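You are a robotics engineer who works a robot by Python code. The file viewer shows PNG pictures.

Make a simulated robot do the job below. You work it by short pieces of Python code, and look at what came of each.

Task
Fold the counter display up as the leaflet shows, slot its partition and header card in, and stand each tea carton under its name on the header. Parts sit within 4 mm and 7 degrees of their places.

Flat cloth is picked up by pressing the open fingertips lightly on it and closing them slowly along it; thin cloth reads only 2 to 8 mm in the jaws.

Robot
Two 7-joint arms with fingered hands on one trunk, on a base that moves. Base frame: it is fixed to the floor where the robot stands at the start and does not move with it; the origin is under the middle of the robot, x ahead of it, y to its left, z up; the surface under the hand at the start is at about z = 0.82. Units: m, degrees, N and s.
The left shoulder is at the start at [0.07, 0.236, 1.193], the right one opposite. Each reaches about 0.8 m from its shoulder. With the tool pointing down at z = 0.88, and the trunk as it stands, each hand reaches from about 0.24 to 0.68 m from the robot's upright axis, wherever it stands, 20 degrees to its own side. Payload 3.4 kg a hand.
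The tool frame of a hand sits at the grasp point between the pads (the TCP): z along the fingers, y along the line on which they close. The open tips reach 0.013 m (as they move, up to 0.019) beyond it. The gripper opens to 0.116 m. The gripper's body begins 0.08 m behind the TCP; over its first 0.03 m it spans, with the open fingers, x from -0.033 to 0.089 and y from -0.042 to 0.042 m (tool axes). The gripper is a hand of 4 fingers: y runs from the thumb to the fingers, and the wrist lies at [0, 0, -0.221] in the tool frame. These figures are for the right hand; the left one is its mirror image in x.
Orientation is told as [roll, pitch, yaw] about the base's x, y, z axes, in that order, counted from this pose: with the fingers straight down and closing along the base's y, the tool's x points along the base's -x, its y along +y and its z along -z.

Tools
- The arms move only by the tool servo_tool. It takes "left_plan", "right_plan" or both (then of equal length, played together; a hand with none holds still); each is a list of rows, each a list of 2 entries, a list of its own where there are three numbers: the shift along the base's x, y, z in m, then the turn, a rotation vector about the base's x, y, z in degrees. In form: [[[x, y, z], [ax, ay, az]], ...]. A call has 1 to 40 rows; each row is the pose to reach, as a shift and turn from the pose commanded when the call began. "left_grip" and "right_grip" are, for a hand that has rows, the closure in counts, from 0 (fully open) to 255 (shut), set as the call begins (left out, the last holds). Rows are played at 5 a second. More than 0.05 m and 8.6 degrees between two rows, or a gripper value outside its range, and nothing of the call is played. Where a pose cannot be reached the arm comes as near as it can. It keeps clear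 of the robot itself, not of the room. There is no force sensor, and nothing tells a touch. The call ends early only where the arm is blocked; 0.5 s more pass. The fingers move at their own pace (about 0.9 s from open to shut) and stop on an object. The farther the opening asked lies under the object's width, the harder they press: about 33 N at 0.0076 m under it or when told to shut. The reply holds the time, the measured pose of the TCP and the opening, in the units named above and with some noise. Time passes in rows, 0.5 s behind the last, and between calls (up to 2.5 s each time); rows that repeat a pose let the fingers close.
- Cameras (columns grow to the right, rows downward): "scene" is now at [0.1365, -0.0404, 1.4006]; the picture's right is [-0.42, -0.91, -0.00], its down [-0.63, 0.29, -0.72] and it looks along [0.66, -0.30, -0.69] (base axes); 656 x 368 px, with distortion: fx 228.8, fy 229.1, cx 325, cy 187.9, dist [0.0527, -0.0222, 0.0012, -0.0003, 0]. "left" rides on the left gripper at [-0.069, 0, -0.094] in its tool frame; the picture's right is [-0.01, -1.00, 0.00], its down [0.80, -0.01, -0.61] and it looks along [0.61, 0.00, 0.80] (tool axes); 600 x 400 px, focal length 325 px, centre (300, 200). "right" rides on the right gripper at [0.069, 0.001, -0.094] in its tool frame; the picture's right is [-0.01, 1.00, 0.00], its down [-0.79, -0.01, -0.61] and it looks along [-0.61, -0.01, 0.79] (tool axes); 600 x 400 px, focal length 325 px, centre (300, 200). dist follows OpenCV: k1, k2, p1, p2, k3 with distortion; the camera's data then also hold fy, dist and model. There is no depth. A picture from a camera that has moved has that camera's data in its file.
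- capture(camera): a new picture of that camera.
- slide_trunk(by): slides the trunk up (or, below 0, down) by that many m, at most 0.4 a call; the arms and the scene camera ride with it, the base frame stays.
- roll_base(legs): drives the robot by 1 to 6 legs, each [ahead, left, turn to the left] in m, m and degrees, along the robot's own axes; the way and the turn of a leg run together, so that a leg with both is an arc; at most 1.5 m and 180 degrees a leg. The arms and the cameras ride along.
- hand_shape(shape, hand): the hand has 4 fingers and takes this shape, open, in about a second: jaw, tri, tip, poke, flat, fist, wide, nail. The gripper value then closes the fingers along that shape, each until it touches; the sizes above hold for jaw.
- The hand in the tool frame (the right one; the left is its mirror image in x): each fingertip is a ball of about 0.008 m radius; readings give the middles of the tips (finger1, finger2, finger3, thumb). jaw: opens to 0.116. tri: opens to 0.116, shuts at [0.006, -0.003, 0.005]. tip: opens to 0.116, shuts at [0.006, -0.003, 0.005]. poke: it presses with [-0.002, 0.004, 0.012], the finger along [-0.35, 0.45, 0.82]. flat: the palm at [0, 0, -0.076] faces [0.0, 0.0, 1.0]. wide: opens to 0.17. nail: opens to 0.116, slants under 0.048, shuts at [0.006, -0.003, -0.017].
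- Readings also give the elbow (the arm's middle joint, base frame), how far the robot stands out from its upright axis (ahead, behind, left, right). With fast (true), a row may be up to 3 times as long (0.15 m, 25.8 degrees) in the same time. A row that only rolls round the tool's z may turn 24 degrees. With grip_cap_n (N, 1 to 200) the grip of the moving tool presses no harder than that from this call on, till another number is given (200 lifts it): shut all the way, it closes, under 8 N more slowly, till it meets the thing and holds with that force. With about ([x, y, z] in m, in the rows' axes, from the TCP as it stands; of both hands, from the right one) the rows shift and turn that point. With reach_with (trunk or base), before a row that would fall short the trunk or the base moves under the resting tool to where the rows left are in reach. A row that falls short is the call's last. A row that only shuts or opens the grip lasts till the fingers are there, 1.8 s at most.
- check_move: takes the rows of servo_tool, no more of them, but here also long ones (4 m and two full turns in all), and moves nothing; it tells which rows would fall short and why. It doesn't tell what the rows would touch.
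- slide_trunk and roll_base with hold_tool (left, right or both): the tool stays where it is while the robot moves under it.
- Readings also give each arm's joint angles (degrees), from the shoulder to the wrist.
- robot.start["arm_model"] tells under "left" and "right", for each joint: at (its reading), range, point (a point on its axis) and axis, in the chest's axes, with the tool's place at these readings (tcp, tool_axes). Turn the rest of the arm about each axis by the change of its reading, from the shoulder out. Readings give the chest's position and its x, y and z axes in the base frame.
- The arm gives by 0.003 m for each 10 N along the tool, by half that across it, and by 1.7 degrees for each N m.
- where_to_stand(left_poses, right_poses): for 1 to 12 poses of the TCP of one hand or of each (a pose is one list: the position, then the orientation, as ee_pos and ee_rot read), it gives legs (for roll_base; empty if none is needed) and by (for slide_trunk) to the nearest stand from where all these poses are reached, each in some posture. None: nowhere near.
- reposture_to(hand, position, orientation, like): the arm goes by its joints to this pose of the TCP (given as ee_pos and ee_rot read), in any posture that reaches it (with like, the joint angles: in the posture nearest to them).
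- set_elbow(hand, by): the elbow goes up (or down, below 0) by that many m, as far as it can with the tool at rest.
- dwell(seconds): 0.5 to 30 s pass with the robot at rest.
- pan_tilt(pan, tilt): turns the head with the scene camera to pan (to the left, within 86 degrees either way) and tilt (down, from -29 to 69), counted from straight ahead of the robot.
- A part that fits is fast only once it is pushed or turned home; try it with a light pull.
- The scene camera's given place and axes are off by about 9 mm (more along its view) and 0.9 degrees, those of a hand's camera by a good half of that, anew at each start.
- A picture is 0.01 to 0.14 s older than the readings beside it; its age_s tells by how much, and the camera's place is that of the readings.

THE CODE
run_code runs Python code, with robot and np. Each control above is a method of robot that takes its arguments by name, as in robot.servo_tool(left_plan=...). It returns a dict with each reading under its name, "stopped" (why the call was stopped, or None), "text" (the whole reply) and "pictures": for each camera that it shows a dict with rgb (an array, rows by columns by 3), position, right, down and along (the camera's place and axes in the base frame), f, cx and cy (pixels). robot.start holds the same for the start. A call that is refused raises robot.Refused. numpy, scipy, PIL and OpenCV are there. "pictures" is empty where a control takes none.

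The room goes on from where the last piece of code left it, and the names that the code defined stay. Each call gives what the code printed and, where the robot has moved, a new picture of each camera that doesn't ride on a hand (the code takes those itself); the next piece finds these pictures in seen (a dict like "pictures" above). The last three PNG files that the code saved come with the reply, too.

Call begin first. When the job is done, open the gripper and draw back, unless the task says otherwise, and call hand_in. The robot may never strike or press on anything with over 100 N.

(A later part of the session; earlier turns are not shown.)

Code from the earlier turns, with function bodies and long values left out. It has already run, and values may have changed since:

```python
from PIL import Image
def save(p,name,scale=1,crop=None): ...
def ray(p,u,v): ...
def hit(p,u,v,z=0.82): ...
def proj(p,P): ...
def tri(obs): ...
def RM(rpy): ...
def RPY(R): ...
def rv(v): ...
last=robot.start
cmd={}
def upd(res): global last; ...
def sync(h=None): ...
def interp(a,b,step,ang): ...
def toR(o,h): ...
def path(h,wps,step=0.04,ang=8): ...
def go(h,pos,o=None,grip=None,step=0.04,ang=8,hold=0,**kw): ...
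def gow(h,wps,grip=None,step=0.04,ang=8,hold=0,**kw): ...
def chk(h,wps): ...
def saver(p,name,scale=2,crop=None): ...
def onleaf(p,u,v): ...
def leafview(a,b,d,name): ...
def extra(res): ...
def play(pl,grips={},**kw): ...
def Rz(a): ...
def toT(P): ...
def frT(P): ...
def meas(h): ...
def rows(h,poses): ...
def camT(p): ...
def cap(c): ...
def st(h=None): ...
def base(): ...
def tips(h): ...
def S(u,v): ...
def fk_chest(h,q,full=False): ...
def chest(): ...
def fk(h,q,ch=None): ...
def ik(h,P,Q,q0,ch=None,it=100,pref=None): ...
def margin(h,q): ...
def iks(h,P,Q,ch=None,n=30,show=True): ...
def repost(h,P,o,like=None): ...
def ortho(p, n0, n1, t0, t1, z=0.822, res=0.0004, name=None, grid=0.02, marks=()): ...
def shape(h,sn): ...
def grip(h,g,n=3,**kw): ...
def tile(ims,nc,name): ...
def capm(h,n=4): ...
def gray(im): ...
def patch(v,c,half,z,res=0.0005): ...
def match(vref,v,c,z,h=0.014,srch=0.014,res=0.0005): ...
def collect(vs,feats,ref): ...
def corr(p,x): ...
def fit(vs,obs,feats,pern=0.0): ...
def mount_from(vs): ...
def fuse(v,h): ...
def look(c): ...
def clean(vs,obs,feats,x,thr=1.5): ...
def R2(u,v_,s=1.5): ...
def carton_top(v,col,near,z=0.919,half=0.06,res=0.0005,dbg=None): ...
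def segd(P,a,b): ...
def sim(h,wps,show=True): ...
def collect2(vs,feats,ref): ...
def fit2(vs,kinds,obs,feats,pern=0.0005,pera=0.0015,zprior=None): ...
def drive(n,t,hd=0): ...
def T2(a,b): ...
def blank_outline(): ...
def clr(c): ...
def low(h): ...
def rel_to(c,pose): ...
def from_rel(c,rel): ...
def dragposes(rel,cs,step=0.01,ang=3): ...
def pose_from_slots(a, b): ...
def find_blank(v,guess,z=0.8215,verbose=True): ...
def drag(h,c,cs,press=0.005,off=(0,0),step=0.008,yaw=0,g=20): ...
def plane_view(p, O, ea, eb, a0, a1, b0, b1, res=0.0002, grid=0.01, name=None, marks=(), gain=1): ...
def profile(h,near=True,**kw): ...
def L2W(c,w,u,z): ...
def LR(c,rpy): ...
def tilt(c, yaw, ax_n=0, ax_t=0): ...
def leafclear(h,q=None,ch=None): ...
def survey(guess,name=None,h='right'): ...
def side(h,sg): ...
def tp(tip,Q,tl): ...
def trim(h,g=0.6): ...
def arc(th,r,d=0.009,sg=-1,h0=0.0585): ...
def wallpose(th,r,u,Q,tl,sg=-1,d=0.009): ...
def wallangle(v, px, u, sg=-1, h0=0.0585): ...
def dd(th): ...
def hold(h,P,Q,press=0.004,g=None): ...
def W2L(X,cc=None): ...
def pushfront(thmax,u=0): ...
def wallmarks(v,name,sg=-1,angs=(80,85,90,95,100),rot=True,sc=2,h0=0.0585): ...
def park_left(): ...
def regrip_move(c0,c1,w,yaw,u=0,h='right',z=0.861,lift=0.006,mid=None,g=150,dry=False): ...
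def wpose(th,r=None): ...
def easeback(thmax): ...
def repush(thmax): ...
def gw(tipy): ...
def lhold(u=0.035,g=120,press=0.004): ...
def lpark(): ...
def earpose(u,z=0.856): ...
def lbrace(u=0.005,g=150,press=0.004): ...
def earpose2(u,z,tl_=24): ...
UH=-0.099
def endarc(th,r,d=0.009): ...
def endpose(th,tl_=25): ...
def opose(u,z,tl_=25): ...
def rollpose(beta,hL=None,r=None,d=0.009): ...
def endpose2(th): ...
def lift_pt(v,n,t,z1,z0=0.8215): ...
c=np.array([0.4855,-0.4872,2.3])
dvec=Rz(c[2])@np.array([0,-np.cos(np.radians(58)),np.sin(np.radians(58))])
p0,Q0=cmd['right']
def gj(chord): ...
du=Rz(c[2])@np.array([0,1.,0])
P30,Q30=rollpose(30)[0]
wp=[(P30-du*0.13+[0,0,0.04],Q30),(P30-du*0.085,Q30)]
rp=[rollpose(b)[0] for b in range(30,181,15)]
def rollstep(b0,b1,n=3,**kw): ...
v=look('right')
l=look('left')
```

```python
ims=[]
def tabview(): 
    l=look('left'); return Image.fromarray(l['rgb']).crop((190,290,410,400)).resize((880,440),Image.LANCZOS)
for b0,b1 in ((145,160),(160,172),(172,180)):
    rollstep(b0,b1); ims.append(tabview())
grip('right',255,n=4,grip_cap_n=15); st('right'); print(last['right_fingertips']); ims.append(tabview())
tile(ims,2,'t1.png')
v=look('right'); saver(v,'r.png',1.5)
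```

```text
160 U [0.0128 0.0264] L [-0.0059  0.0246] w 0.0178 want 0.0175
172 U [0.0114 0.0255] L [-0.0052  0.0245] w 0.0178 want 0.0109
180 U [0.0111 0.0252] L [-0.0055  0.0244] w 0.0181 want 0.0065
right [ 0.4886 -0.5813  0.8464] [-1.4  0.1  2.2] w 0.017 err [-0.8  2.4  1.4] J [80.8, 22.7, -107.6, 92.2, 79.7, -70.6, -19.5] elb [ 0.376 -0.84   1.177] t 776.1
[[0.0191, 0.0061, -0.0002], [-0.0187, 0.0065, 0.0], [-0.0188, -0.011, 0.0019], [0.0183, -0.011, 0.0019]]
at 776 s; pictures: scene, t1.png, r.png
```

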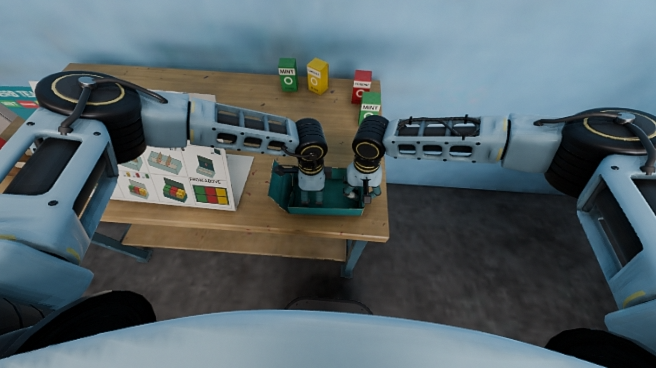

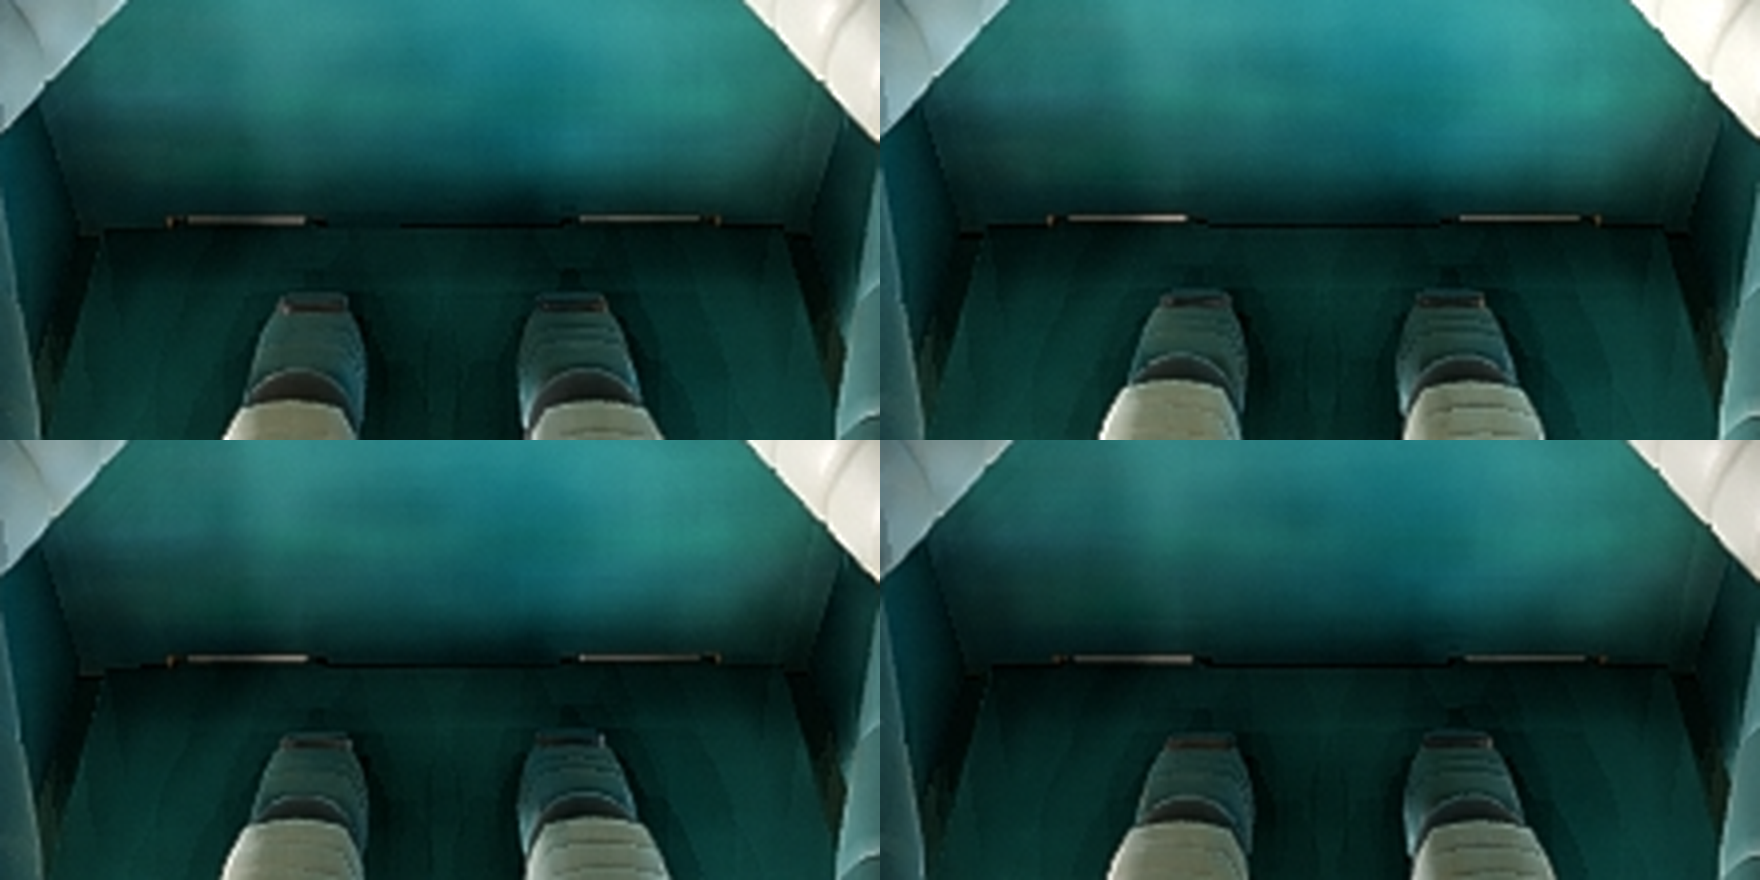

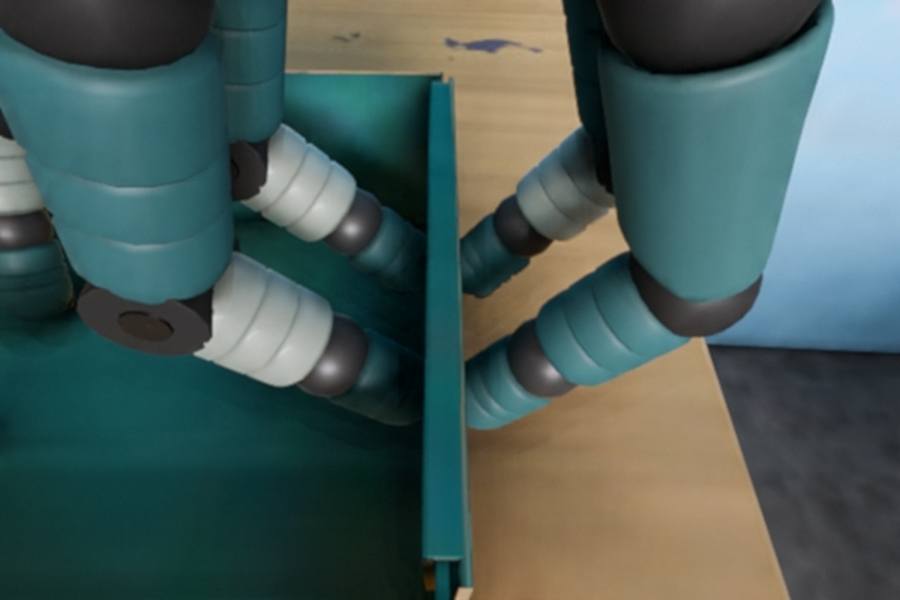

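```python
upd(robot.dwell(seconds=4))
grip('right',215,n=2); ims=[tabview()]
grip('right',170,n=2); upd(robot.dwell(seconds=1.5)); ims.append(tabview())
tile(ims,2,'t1.png')
p0,Q0=cmd['right']; go('right',p0+[0,0,0.07],step=0.02)
v=look('right'); saver(v,'r.png',1.5)
```

```text
at 785 s; pictures: scene, t1.png, r.png
```

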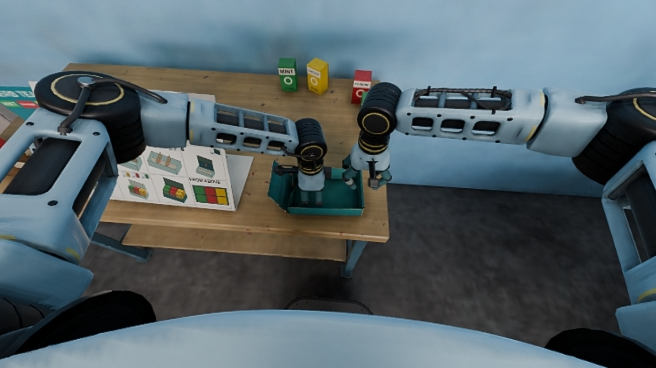

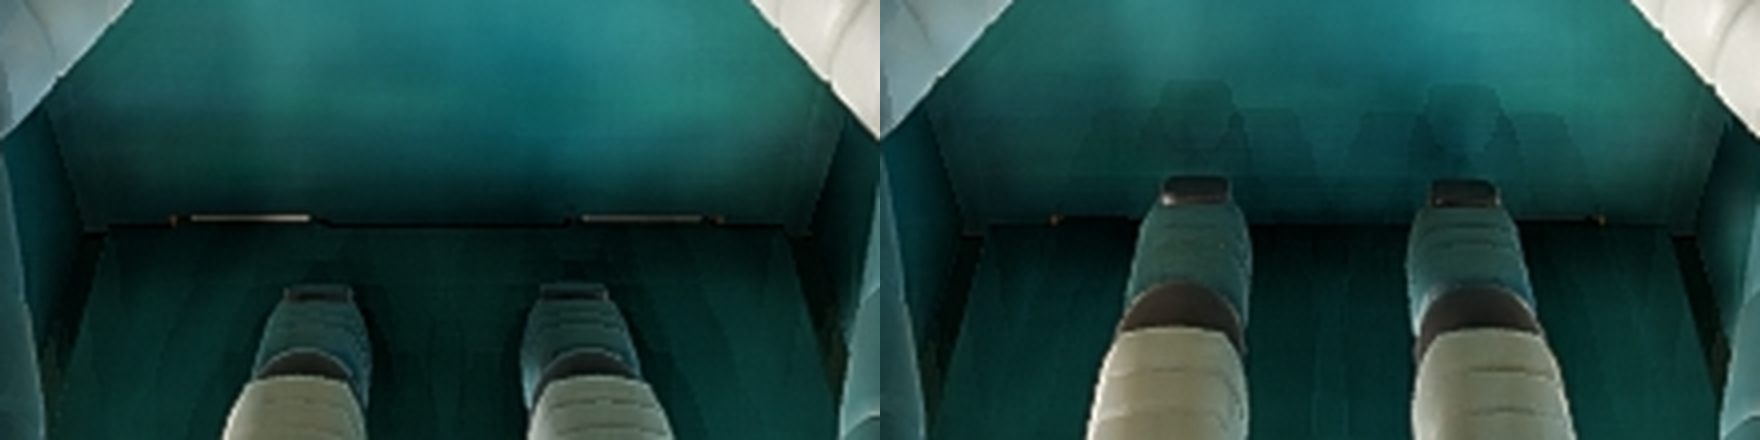

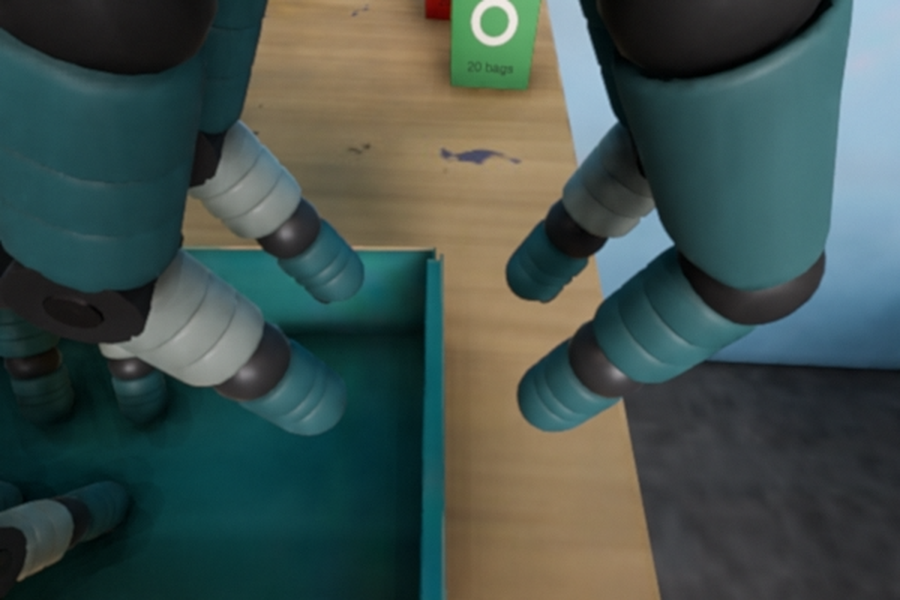

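```python
gow('right',[([0.44,-0.68,1.03],[0,0,0])])
lpark()
ZT=0.8708
def rimview(guess,name='o.png',h='right',z=ZT,move=True):
    if move: go(h,[max(0.40,guess[0]-0.04),guess[1],1.03],[0,22,0],grip=0)
    v=look(h); g=np.array(guess,float)
    mk=[L2W(g,a,b,0) for a in (-0.0585,0.0585) for b in (-0.098,0,0.098)]
    plane_view(v,np.r_[g[:2],z],-Rz(g[2])[:,1],Rz(g[2])[:,0],-0.125,0.125,-0.085,0.085,res=0.0002,name=name,marks=[(-b,a) for a in (-0.0585,0.0585) for b in (-0.098,0,0.098)])
    return v
v=rimview(c)
regrip_move(c,np.array([0.487,-0.490,-180]),-0.0585,90,mid=[np.array([0.49,-0.50,-20]),np.array([0.49,-0.50,-160])])
c=np.array([0.487,-0.490,0]); v=rimview(c,'o2.png')
```

```text
ok True margin 19 {'fore': 0.157, 'upper': 0.453, 'hand': 0.149, 'cam': 0.137, 'fing': 0.097} q [ 74.   3. -93.  64.  78. -79.  63.]
right [ 0.4262 -0.4897  0.8609] [-0.2  0.1 92.2] w 0.0 err [-0.9 -0.1 -0.1] J [81.6, 10.0, -107.0, 95.9, 79.2, -72.7, -93.5] elb [ 0.388 -0.779  1.178] t 801.7
[[0.0197, 0.0056, 0.0041], [-0.0188, 0.0045, 0.0045], [-0.0188, -0.0072, 0.0044], [0.0187, -0.0054, 0.0027]]
right [ 0.5476 -0.4906  0.8619] [ -0.2  -0.3 -89.8] w 0.0 err [ 2.1 -0.6  0.9] J [75.1, 2.3, -95.5, 63.1, 79.3, -78.1, 62.3] elb [ 0.379 -0.738  1.153] t 809.3
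at 815 s; pictures: scene, o.png, o2.png
```

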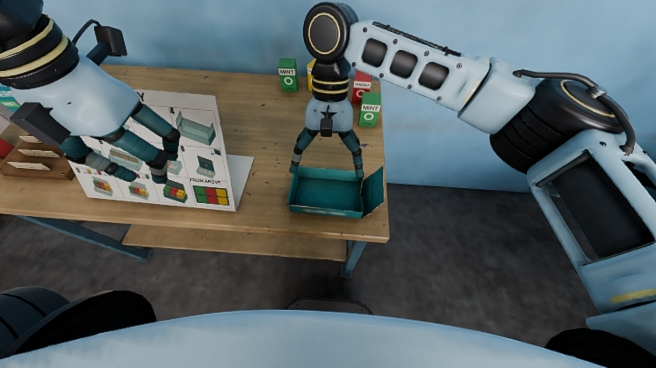

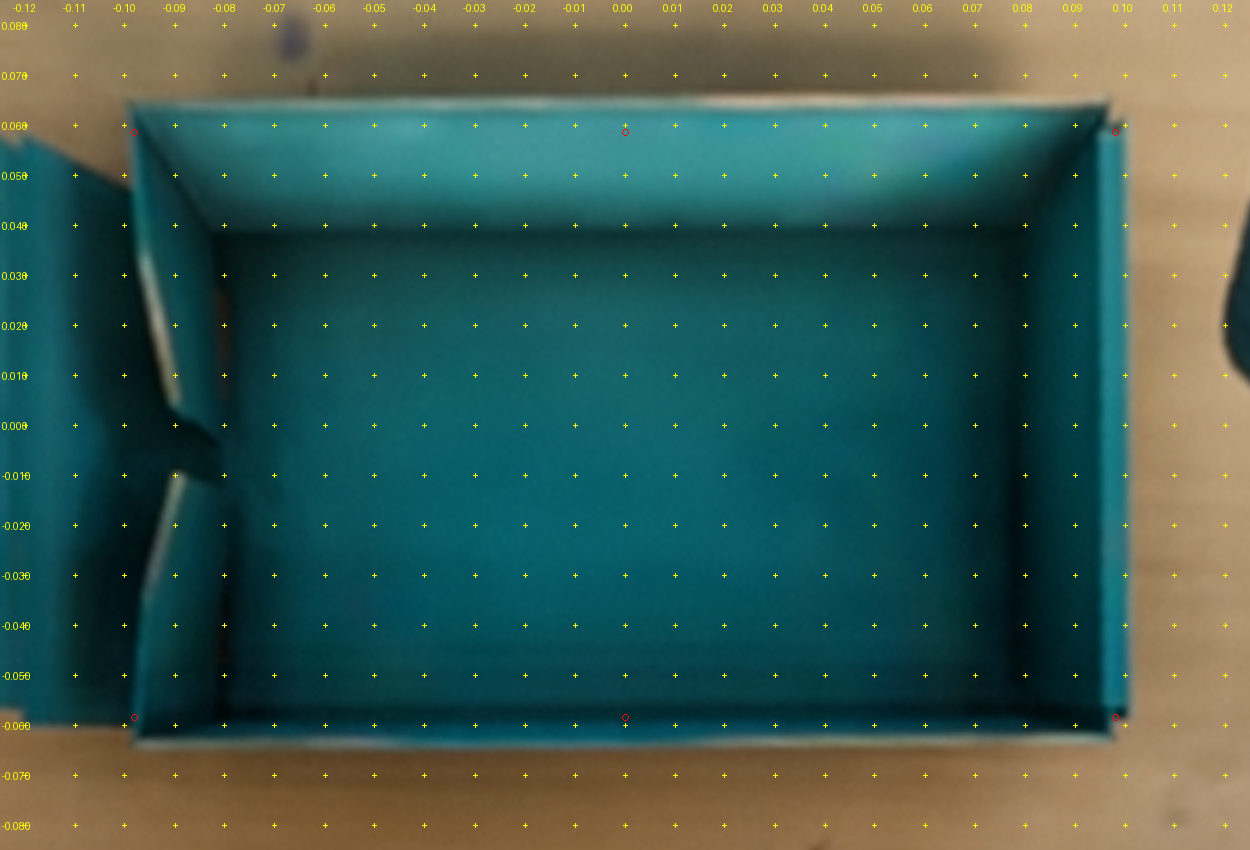

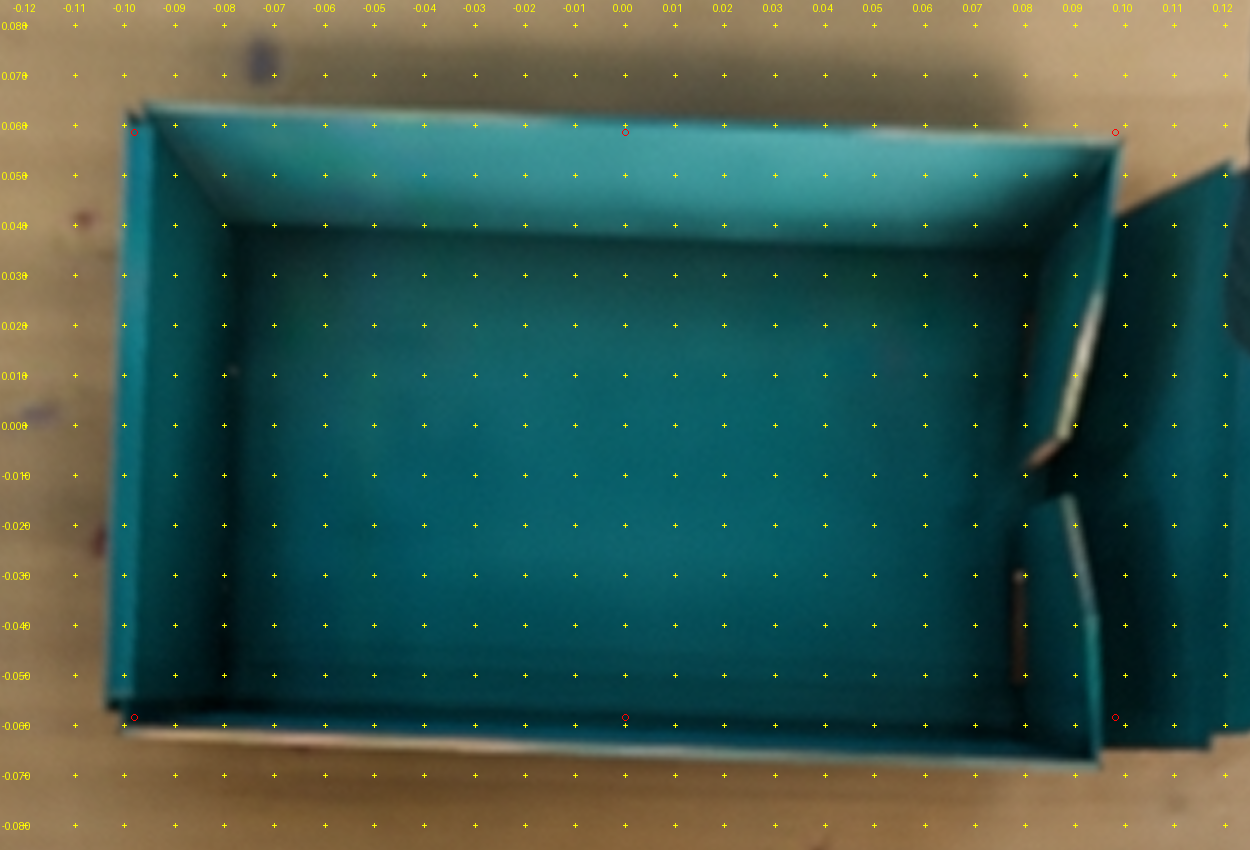

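```python
c=np.array([0.4849,-0.4895,-2.05])
go('right',[0.44,-0.70,1.03],[0,10,0])
lbrace(u=0.037,g=215,press=0.005)
grip('right',gj(0.062),grip_cap_n=30)
du=Rz(c[2])@np.array([0,1.,0])
P30,Q30=rollpose(30)[0]
wp=[([0.47,-0.74,0.99],[30,0,0]),(P30-du*0.13+[0,0,0.04],Q30),(P30-du*0.09,Q30)]
rp=[rollpose(b)[0] for b in range(30,181,15)]
sim('right',wp+rp); r_=chk('right',wp+rp); assert 'every row' in r_['text']
gow('right',wp[:2]); trim('right'); gow('right',[wp[2]+(0.02,)]); trim('right')
v=look('right'); saver(v,'r0.png',1.5)
play({'right':path('right',[(P30,Q30)],0.006)+[rollpose(b)[0] for b in range(35,91,5)]}); st()
v=look('right'); saver(v,'r.png',1.5)
print([np.round(W2L(t)-[0,UH,0.8208],4) for t in tips('right')])
```

```text
ok True margin 9 {'fore': 0.105, 'upper': 0.155, 'hand': 0.16, 'cam': 0.11, 'fing': 0.163} q [  85.   22. -115.   93.  -96.   63.   71.]
left [ 0.4858 -0.453   0.8352] [-0.1  0.1 88.2] w 0.0201 err [-0.5 -0.4  5.2] J [82.6, 23.9, -112.5, 93.5, -99.3, 65.0, 71.3] elb [ 0.376 -0.198  1.189] t 823.2
ok True margin 10 {'fore': 0.294, 'upper': 0.572, 'hand': 0.29, 'cam': 0.32, 'fing': 0.232} q [  87.   21. -117.   94.   85.  -64.  -14.]
every row is in reach
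right fingertips at the last pose, as now bent (base frame): [[0.281, -0.667, 0.84], [0.317, -0.678, 0.84], [0.297, -0.737, 0.841], [0.261, -0.725, 0.841]]
left [ 0.4865 -0.4542  0.8369] [-0.2 -0.1 88.1] w 0.0176 err [ 0.2 -1.7  6.9] J [82.6, 23.8, -112.5, 93.3, -99.2, 65.0, 71.2] elb [ 0.379 -0.198  1.188] t 836.9
right [ 0.4823 -0.5753  0.8677] [35.4 -0.1 -2.1] w 0.0462 err [ 0.5  0.1 -1.1] J [65.5, 46.9, -93.5, 102.8, 91.6, -43.9, -41.3] elb [ 0.304 -0.941  1.145] t 836.9
[array([-0.0183,  0.0403,  0.0609]), array([0.0193, 0.0414, 0.0613]), array([ 0.0198, -0.0091,  0.0247]), array([-0.0186, -0.0092,  0.0248])]
at 837 s; pictures: scene, r0.png, r.png
```

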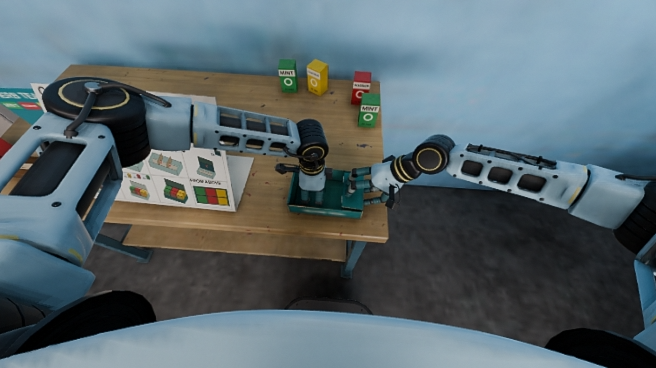

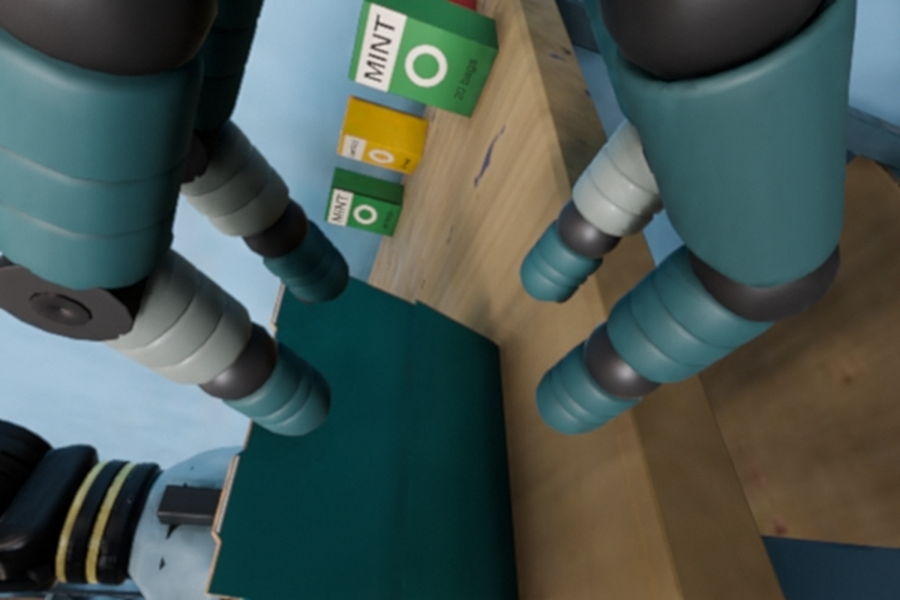

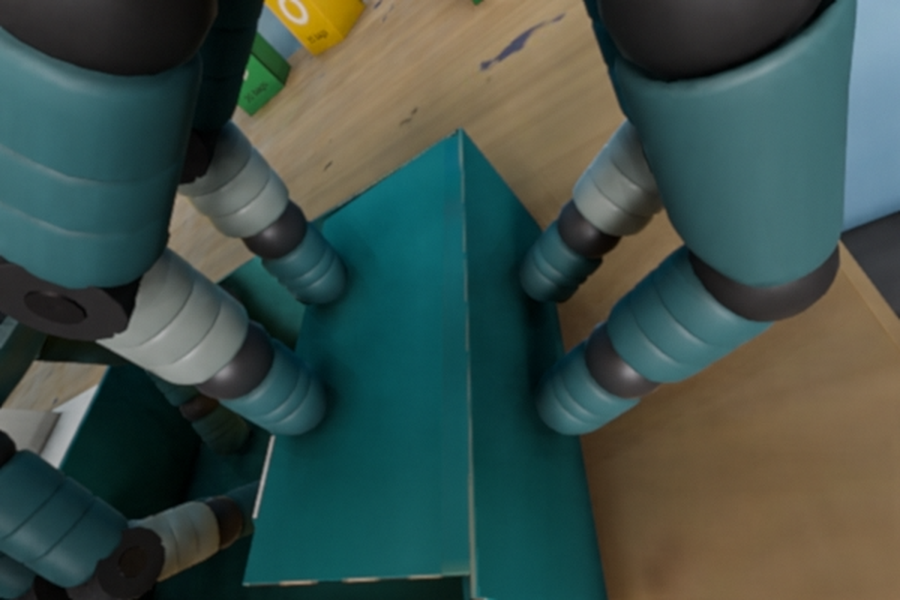

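```python
ims=[]
for b0,b1 in ((90,108),(108,122),(122,134),(134,145)):
    rollstep(b0,b1)
ims.append(tabview())
for b0,b1 in ((145,160),(160,172)):
    rollstep(b0,b1)
ims.append(tabview())
grip('right',255,n=4,grip_cap_n=15); st('right'); upd(robot.dwell(seconds=4)); ims.append(tabview())
grip('right',215,n=2); grip('right',170,n=2); 
p0,Q0=cmd['right']; go('right',p0+[0,0,0.07],step=0.02); ims.append(tabview())
tile(ims,2,'t1.png')
gow('right',[([0.44,-0.68,1.03],[0,0,0])])
lpark()
v=rimview(c)
```

```text
108 U [0.0361 0.0479] L [-0.0081  0.0265] w 0.0364 want 0.0401
122 U [0.0352 0.0382] L [-0.0099  0.025 ] w 0.035 want 0.0357
134 U [0.0345 0.0336] L [-0.0075  0.0256] w 0.03 want 0.0312
145 U [0.0239 0.027 ] L [-0.0081  0.0225] w 0.0216 want 0.0256
160 U [0.014  0.0254] L [-0.0039  0.0242] w 0.0179 want 0.0175
172 U [0.0118 0.0241] L [-0.0045  0.024 ] w 0.0183 want 0.0109
right [ 0.4813 -0.5837  0.8456] [-1.  -0.1 -2.1] w 0.0176 err [-0.2  0.2 -0. ] J [78.6, 24.3, -105.6, 94.5, 77.0, -71.8, -14.2] elb [ 0.373 -0.846  1.175] t 846.4
at 865 s; pictures: scene, t1.png, o.png
```

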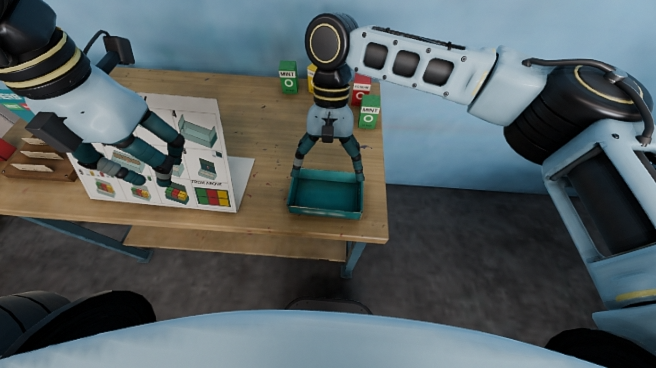

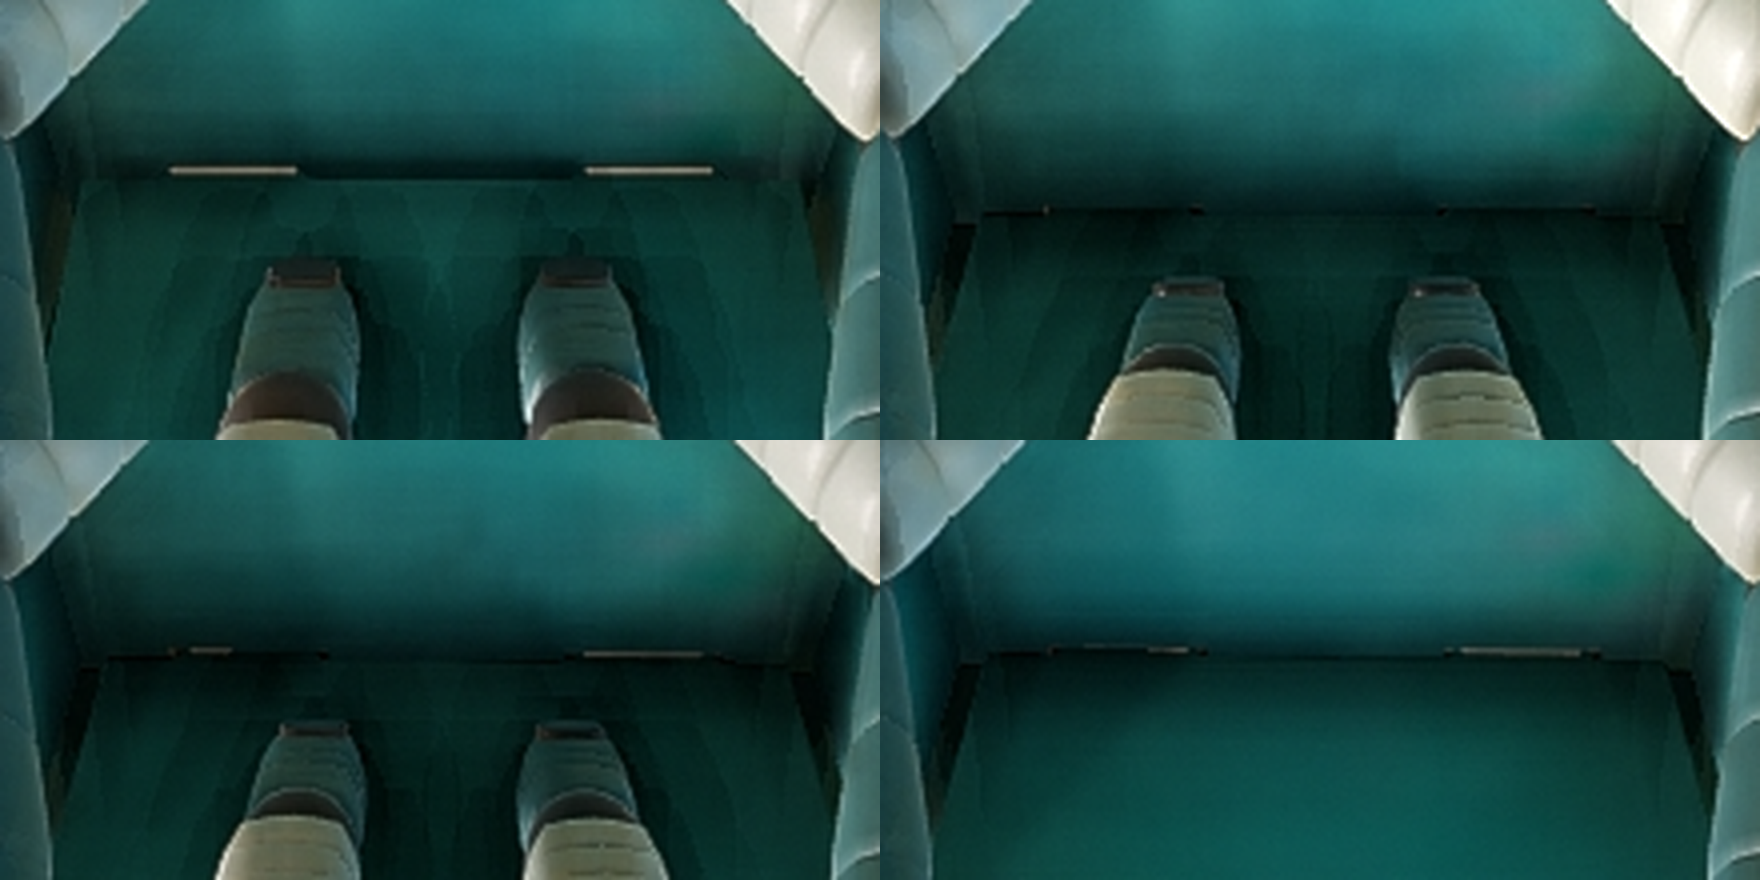

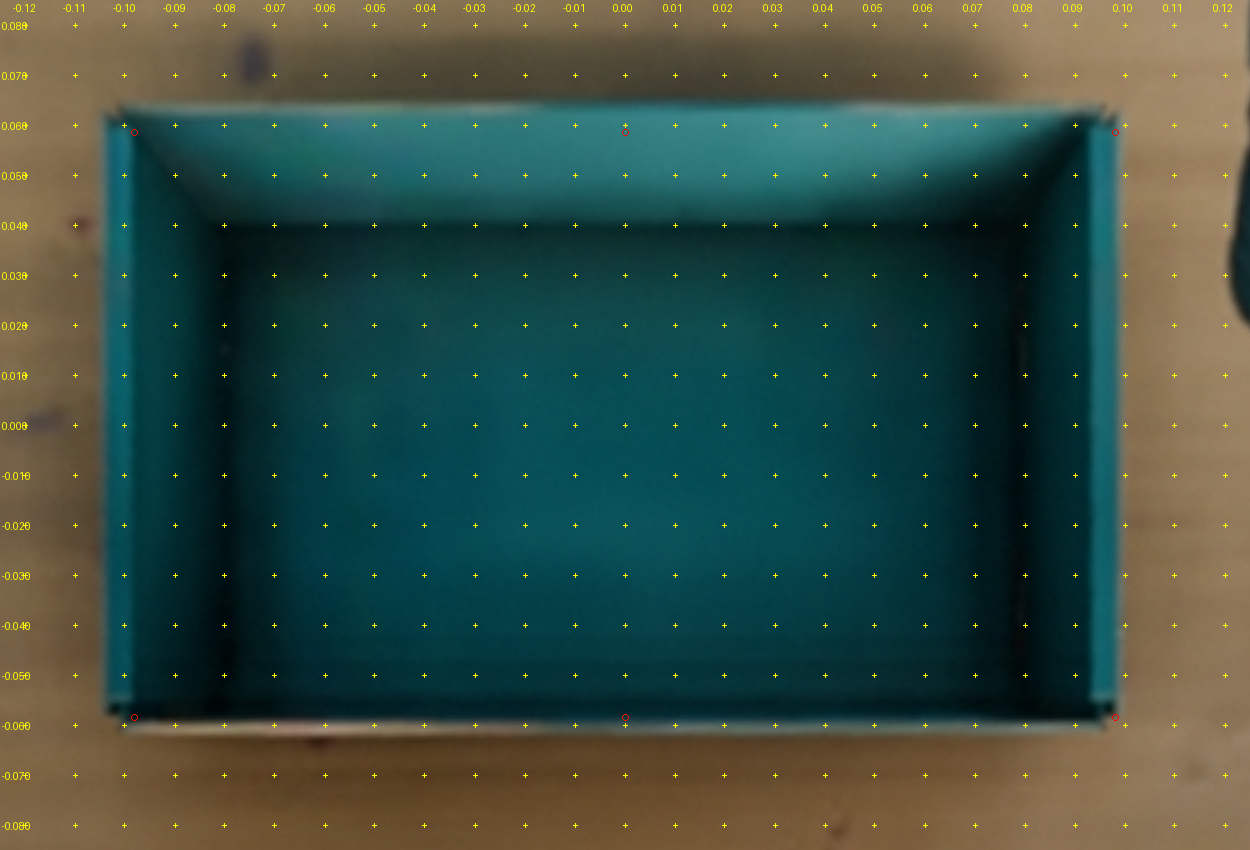

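```python
c=np.array([0.4862,-0.4870,-2.05]); ctray=c.copy()
play({'right':path('right',[([0.40,-0.70,1.14],[0,0,0])]),'left':path('left',[([0.39,-0.26,1.16],[0,0,0])])})
drive(0.08,0.37)
upd(robot.pan_tilt(pan=0,tilt=55))
shape('right','wide')
go('right',[0.44,0.34,1.05],[0,0,0])
go('right',[0.47,0.375,0.95],[0,-10,0]); k1=look('right'); saver(k1,'r.png',2)
go('right',[0.52,0.375,1.06],[0,25,0]); k2=look('right'); saver(k2,'r2.png',2); st()
```

```text
base (array([0.0778, 0.3759]), 0.3000000000000007, 1.2378)
left [0.4153 0.6383 1.1573] [0.  0.3 0.4] w 0.0168 err [-0.3  0.3  0.1] J [110.4, 73.6, -81.3, 128.3, -67.1, 108.1, -31.0] elb [0.246 0.867 1.277] t 878.9
right [0.5174 0.3751 1.0594] [-0.  25.1  0.2] w 0.1701 err [-2.6  0.1 -0.6] J [91.2, 7.8, -86.8, 65.5, 111.5, -106.3, -28.5] elb [0.421 0.134 1.244] t 878.9
at 879 s; pictures: scene, r.png, r2.png
```

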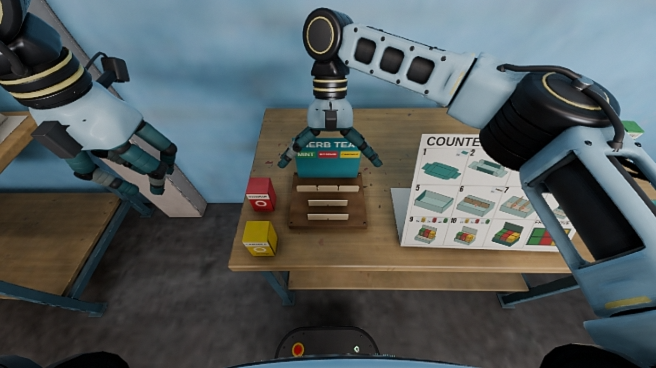

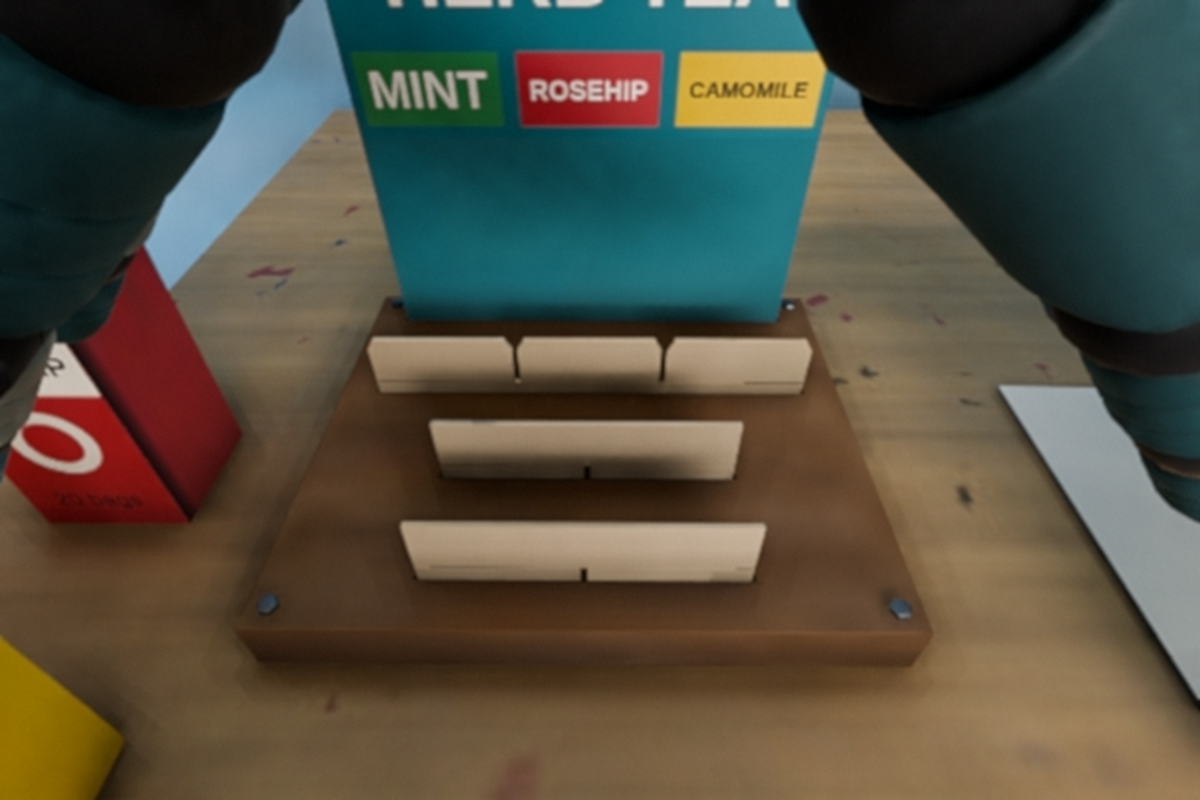

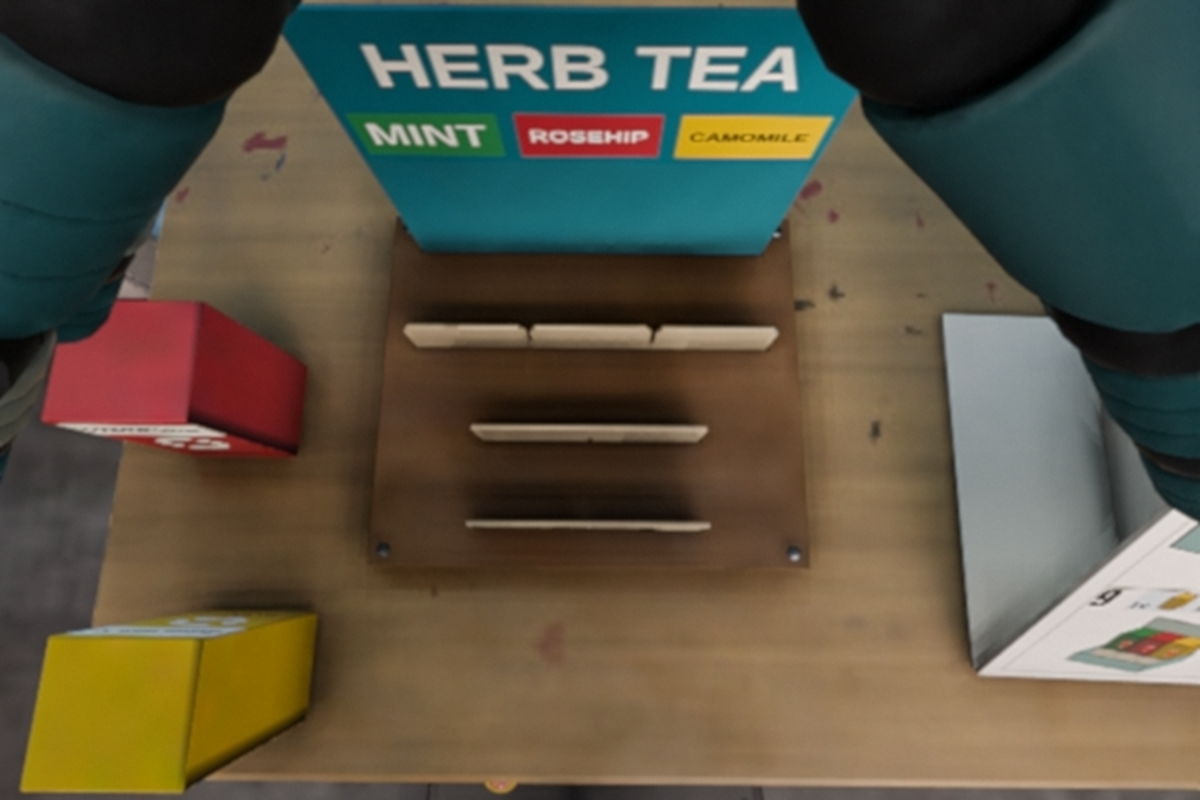

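```python
for n,a,b in (('s1L',(401,521.5),(467,522)),('s1R',(766,523.5),(710,524)),('s2L',(429.5,421),(471,425)),('s2R',(743,422.5),(708,427)),('lgLb',(379,393),(417,348)),('lgRb',(802,394),(768,350)),('lgLt',(374,337),(408,324)),('lgRt',(806,339),(775,327)),('sl1',(516,352),(529,331)),('sl2',(663,353),(653,333)),('hdLb',(408,320),(421,251)),('hdRb',(778,322),(760,254)),('mintTL',(351,52),(345,114)),('camBR',(815,128),(812,160)),('boltL',(268,603),(383,549)),('boltR',(901,607),(794,553))):
    print(n,*T2(a,b))
d=ray(k2,*R2(550,5,2));o=k2['position'];print('hdr top',o+d*(0.650-o[0])/d[0])
plane_view(k1,[0.507,0,0],[0,-1,0],[0,0,1],-0.445,-0.305,0.83,0.885,res=0.00012,name='o.png')
plane_view(k1,[0.600,0,0],[0,-1,0],[0,0,1],-0.48,-0.27,0.83,0.885,res=0.00016,name='o2.png')
```

```text
s1L [0.5078 0.4321 0.869 ] [array([-0.3,  0. ]), array([ 0.2, -0.1])]
s1R [0.5067 0.3195 0.8686] [array([0.4, 0. ]), array([-0.3, -0.1])]
s2L [0.5535 0.4322 0.8682] [array([-0.2,  0. ]), array([ 0.1, -0. ])]
s2R [0.5524 0.3187 0.8677] [array([0.1, 0. ]), array([-0.1, -0. ])]
lgLb [0.6009 0.4687 0.84  ] [array([-0.3,  0. ]), array([ 0.2, -0. ])]
lgRb [0.5997 0.2802 0.8393] [array([-0.2, -0. ]), array([0.2, 0. ])]
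lgLt [0.6044 0.4654 0.8683] [array([-0., -0.]), array([ 0., -0.])]
lgRt [0.6029 0.2836 0.8674] [array([-0.2,  0. ]), array([0.2, 0. ])]
sl1 [0.6032 0.4062 0.861 ] [array([ 0., -0.]), array([-0.,  0.])]
sl2 [0.602  0.3435 0.861 ] [array([ 0., -0.]), array([-0., -0.])]
hdLb [0.6575 0.469  0.8397] [array([0.7, 0. ]), array([-0.6,  0.1])]
hdRb [0.6557 0.2802 0.8386] [array([ 0.7, -0. ]), array([-0.7, -0.1])]
mintTL [0.6507 0.463  0.9659] [array([0.5, 0.1]), array([-0.5,  0. ])]
camBR [0.6501 0.2837 0.9374] [array([ 0.2, -0. ]), array([-0.2, -0. ])]
boltL [0.4958 0.4784 0.8422] [array([ 0.1, -0. ]), array([-0.,  0.])]
boltR [0.4934 0.274  0.8421] [array([0.1, 0. ]), array([-0.1, -0. ])]
hdr top [0.65   0.3849 1.0153]
at 879 s; pictures: o.png, o2.png
```

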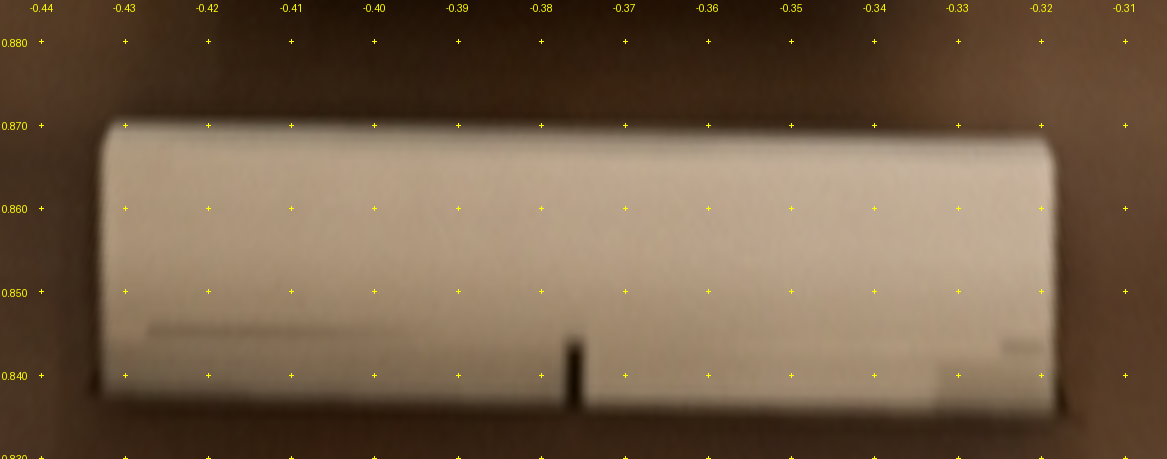

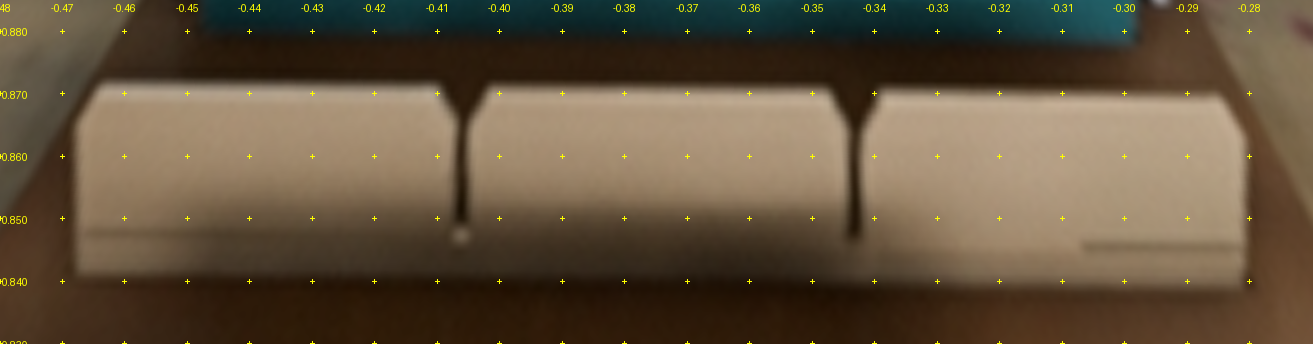

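```python
go('right',[0.46,0.34,1.06],[0,0,0])
upd(robot.slide_trunk(by=-0.04)); sync(); print(base())
shape('right','jaw')
Qs=RM([0,0,89.4]); Ps=np.array([0.5075,0.3758,0.8615])
ok,cl=sim('right',[([0.47,0.37,1.0],Qs),(Ps,Qs)]); assert ok
go('right',[0.47,0.37,1.0],Qs,grip=205); trim('right')
go('right',Ps+[0,0,0.045]); trim('right'); go('right',Ps+[0,0,0.025]); trim('right',0.4)
go('right',Ps,step=0.012); st('right')
v=look('right'); saver(v,'r.png',1.5)
```

```text
(array([0.0778, 0.3759]), 0.3000000000000007, 1.1972)
ok True margin 24 {'fore': 0.076, 'upper': 0.113, 'hand': 0.146, 'cam': 0.099, 'fing': 0.081} q [  81.   16. -100.   92.   81.  -78. -102.]
right [0.5078 0.3763 0.8615] [ 0.2 -0.2 89.3] w 0.0222 err [0.3 0.5 0. ] J [80.4, 16.1, -99.1, 91.7, 80.4, -78.6, -101.9] elb [0.416 0.09  1.149] t 888.5
at 889 s; pictures: scene, r.png
```

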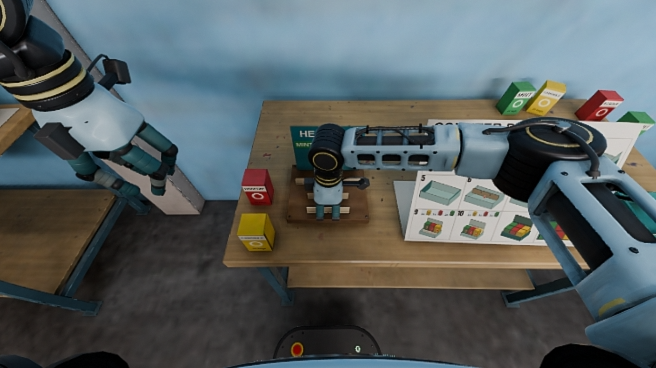

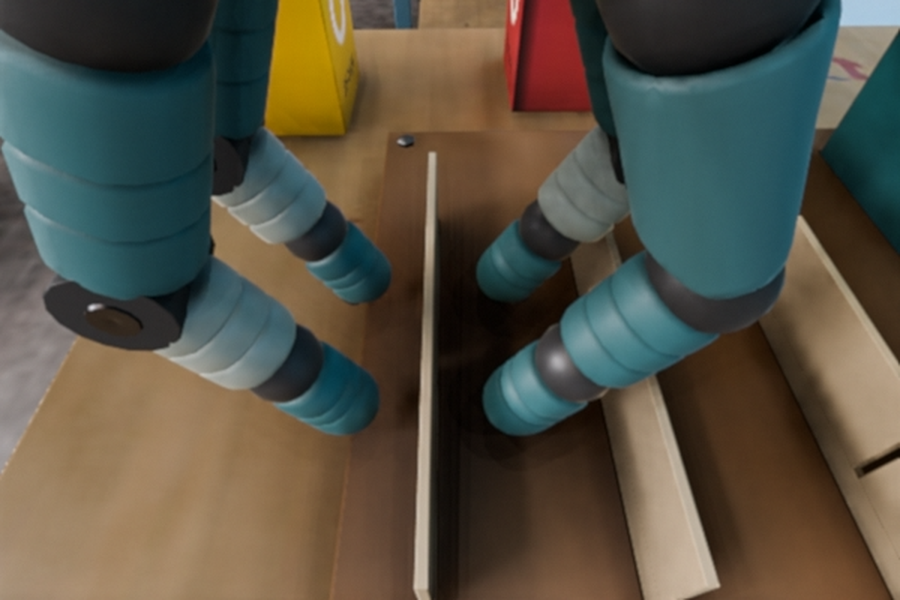

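```python
go('right',Ps+[0.0005,0,0])
grip('right',255,n=4,grip_cap_n=18); print(last['right_fingertips'],last['right_grip_width'])
go('right',Ps+[0.0005,0,0.035],step=0.006); st('right')
v=look('right'); saver(v,'r.png',1.5)
gow('right',[([0.48,0.37,0.96],None),([0.42,0.33,1.0],[0,0,0])]); st('right')
shape('left','wide')
QLv=rv([-28,0,0])@RM([0,0,90])
camL=np.array([-0.069,0,-0.094])
print(QLv@[0.61,0,0.8])
Pv=np.array([0.42,0.33+0.20,1.0+0.06])-QLv@camL; print(Pv)
sim('left',[(Pv+[0,0.06,0.05],QLv),(Pv,QLv)]); r_=chk('left',[(Pv+[0,0.06,0.05],QLv),(Pv,QLv)])
```

```text
[[0.0191, 0.0064, 0.0049], [-0.0194, 0.0058, 0.0052], [-0.0192, -0.0057, 0.0042], [0.0194, -0.0059, 0.0037]] 0.0
right [0.5079 0.3774 0.8976] [ 0.2 -0.1 89.5] w 0.0 err [-0.1  1.6  1.1] J [83.3, 17.2, -96.2, 94.2, 83.1, -82.3, -101.4] elb [0.413 0.089 1.164] t 892.4
right [0.4209 0.3303 1.0005] [-0.1  0.1  0. ] w 0.0 err [0.9 0.3 0.5] J [94.7, 30.7, -88.8, 122.0, 95.3, -90.9, 1.5] elb [0.397 0.024 1.215] t 895.9
[-0.     -0.9142 -0.42  ]
[0.42   0.4249 1.0094]
ok True margin 9 {'fore': 0.351, 'upper': 0.558, 'hand': 0.259, 'cam': 0.357, 'fing': 0.221} q [100.  53. -98. 132. -79.  59.  76.]
every row is in reach
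left fingertips at the last pose, as now bent (base frame): [[0.445, 0.33, 1.009], [0.436, 0.298, 1.027], [0.609, 0.245, 1.027], [0.62, 0.276, 1.011]]
at 897 s; pictures: scene, r.png
```

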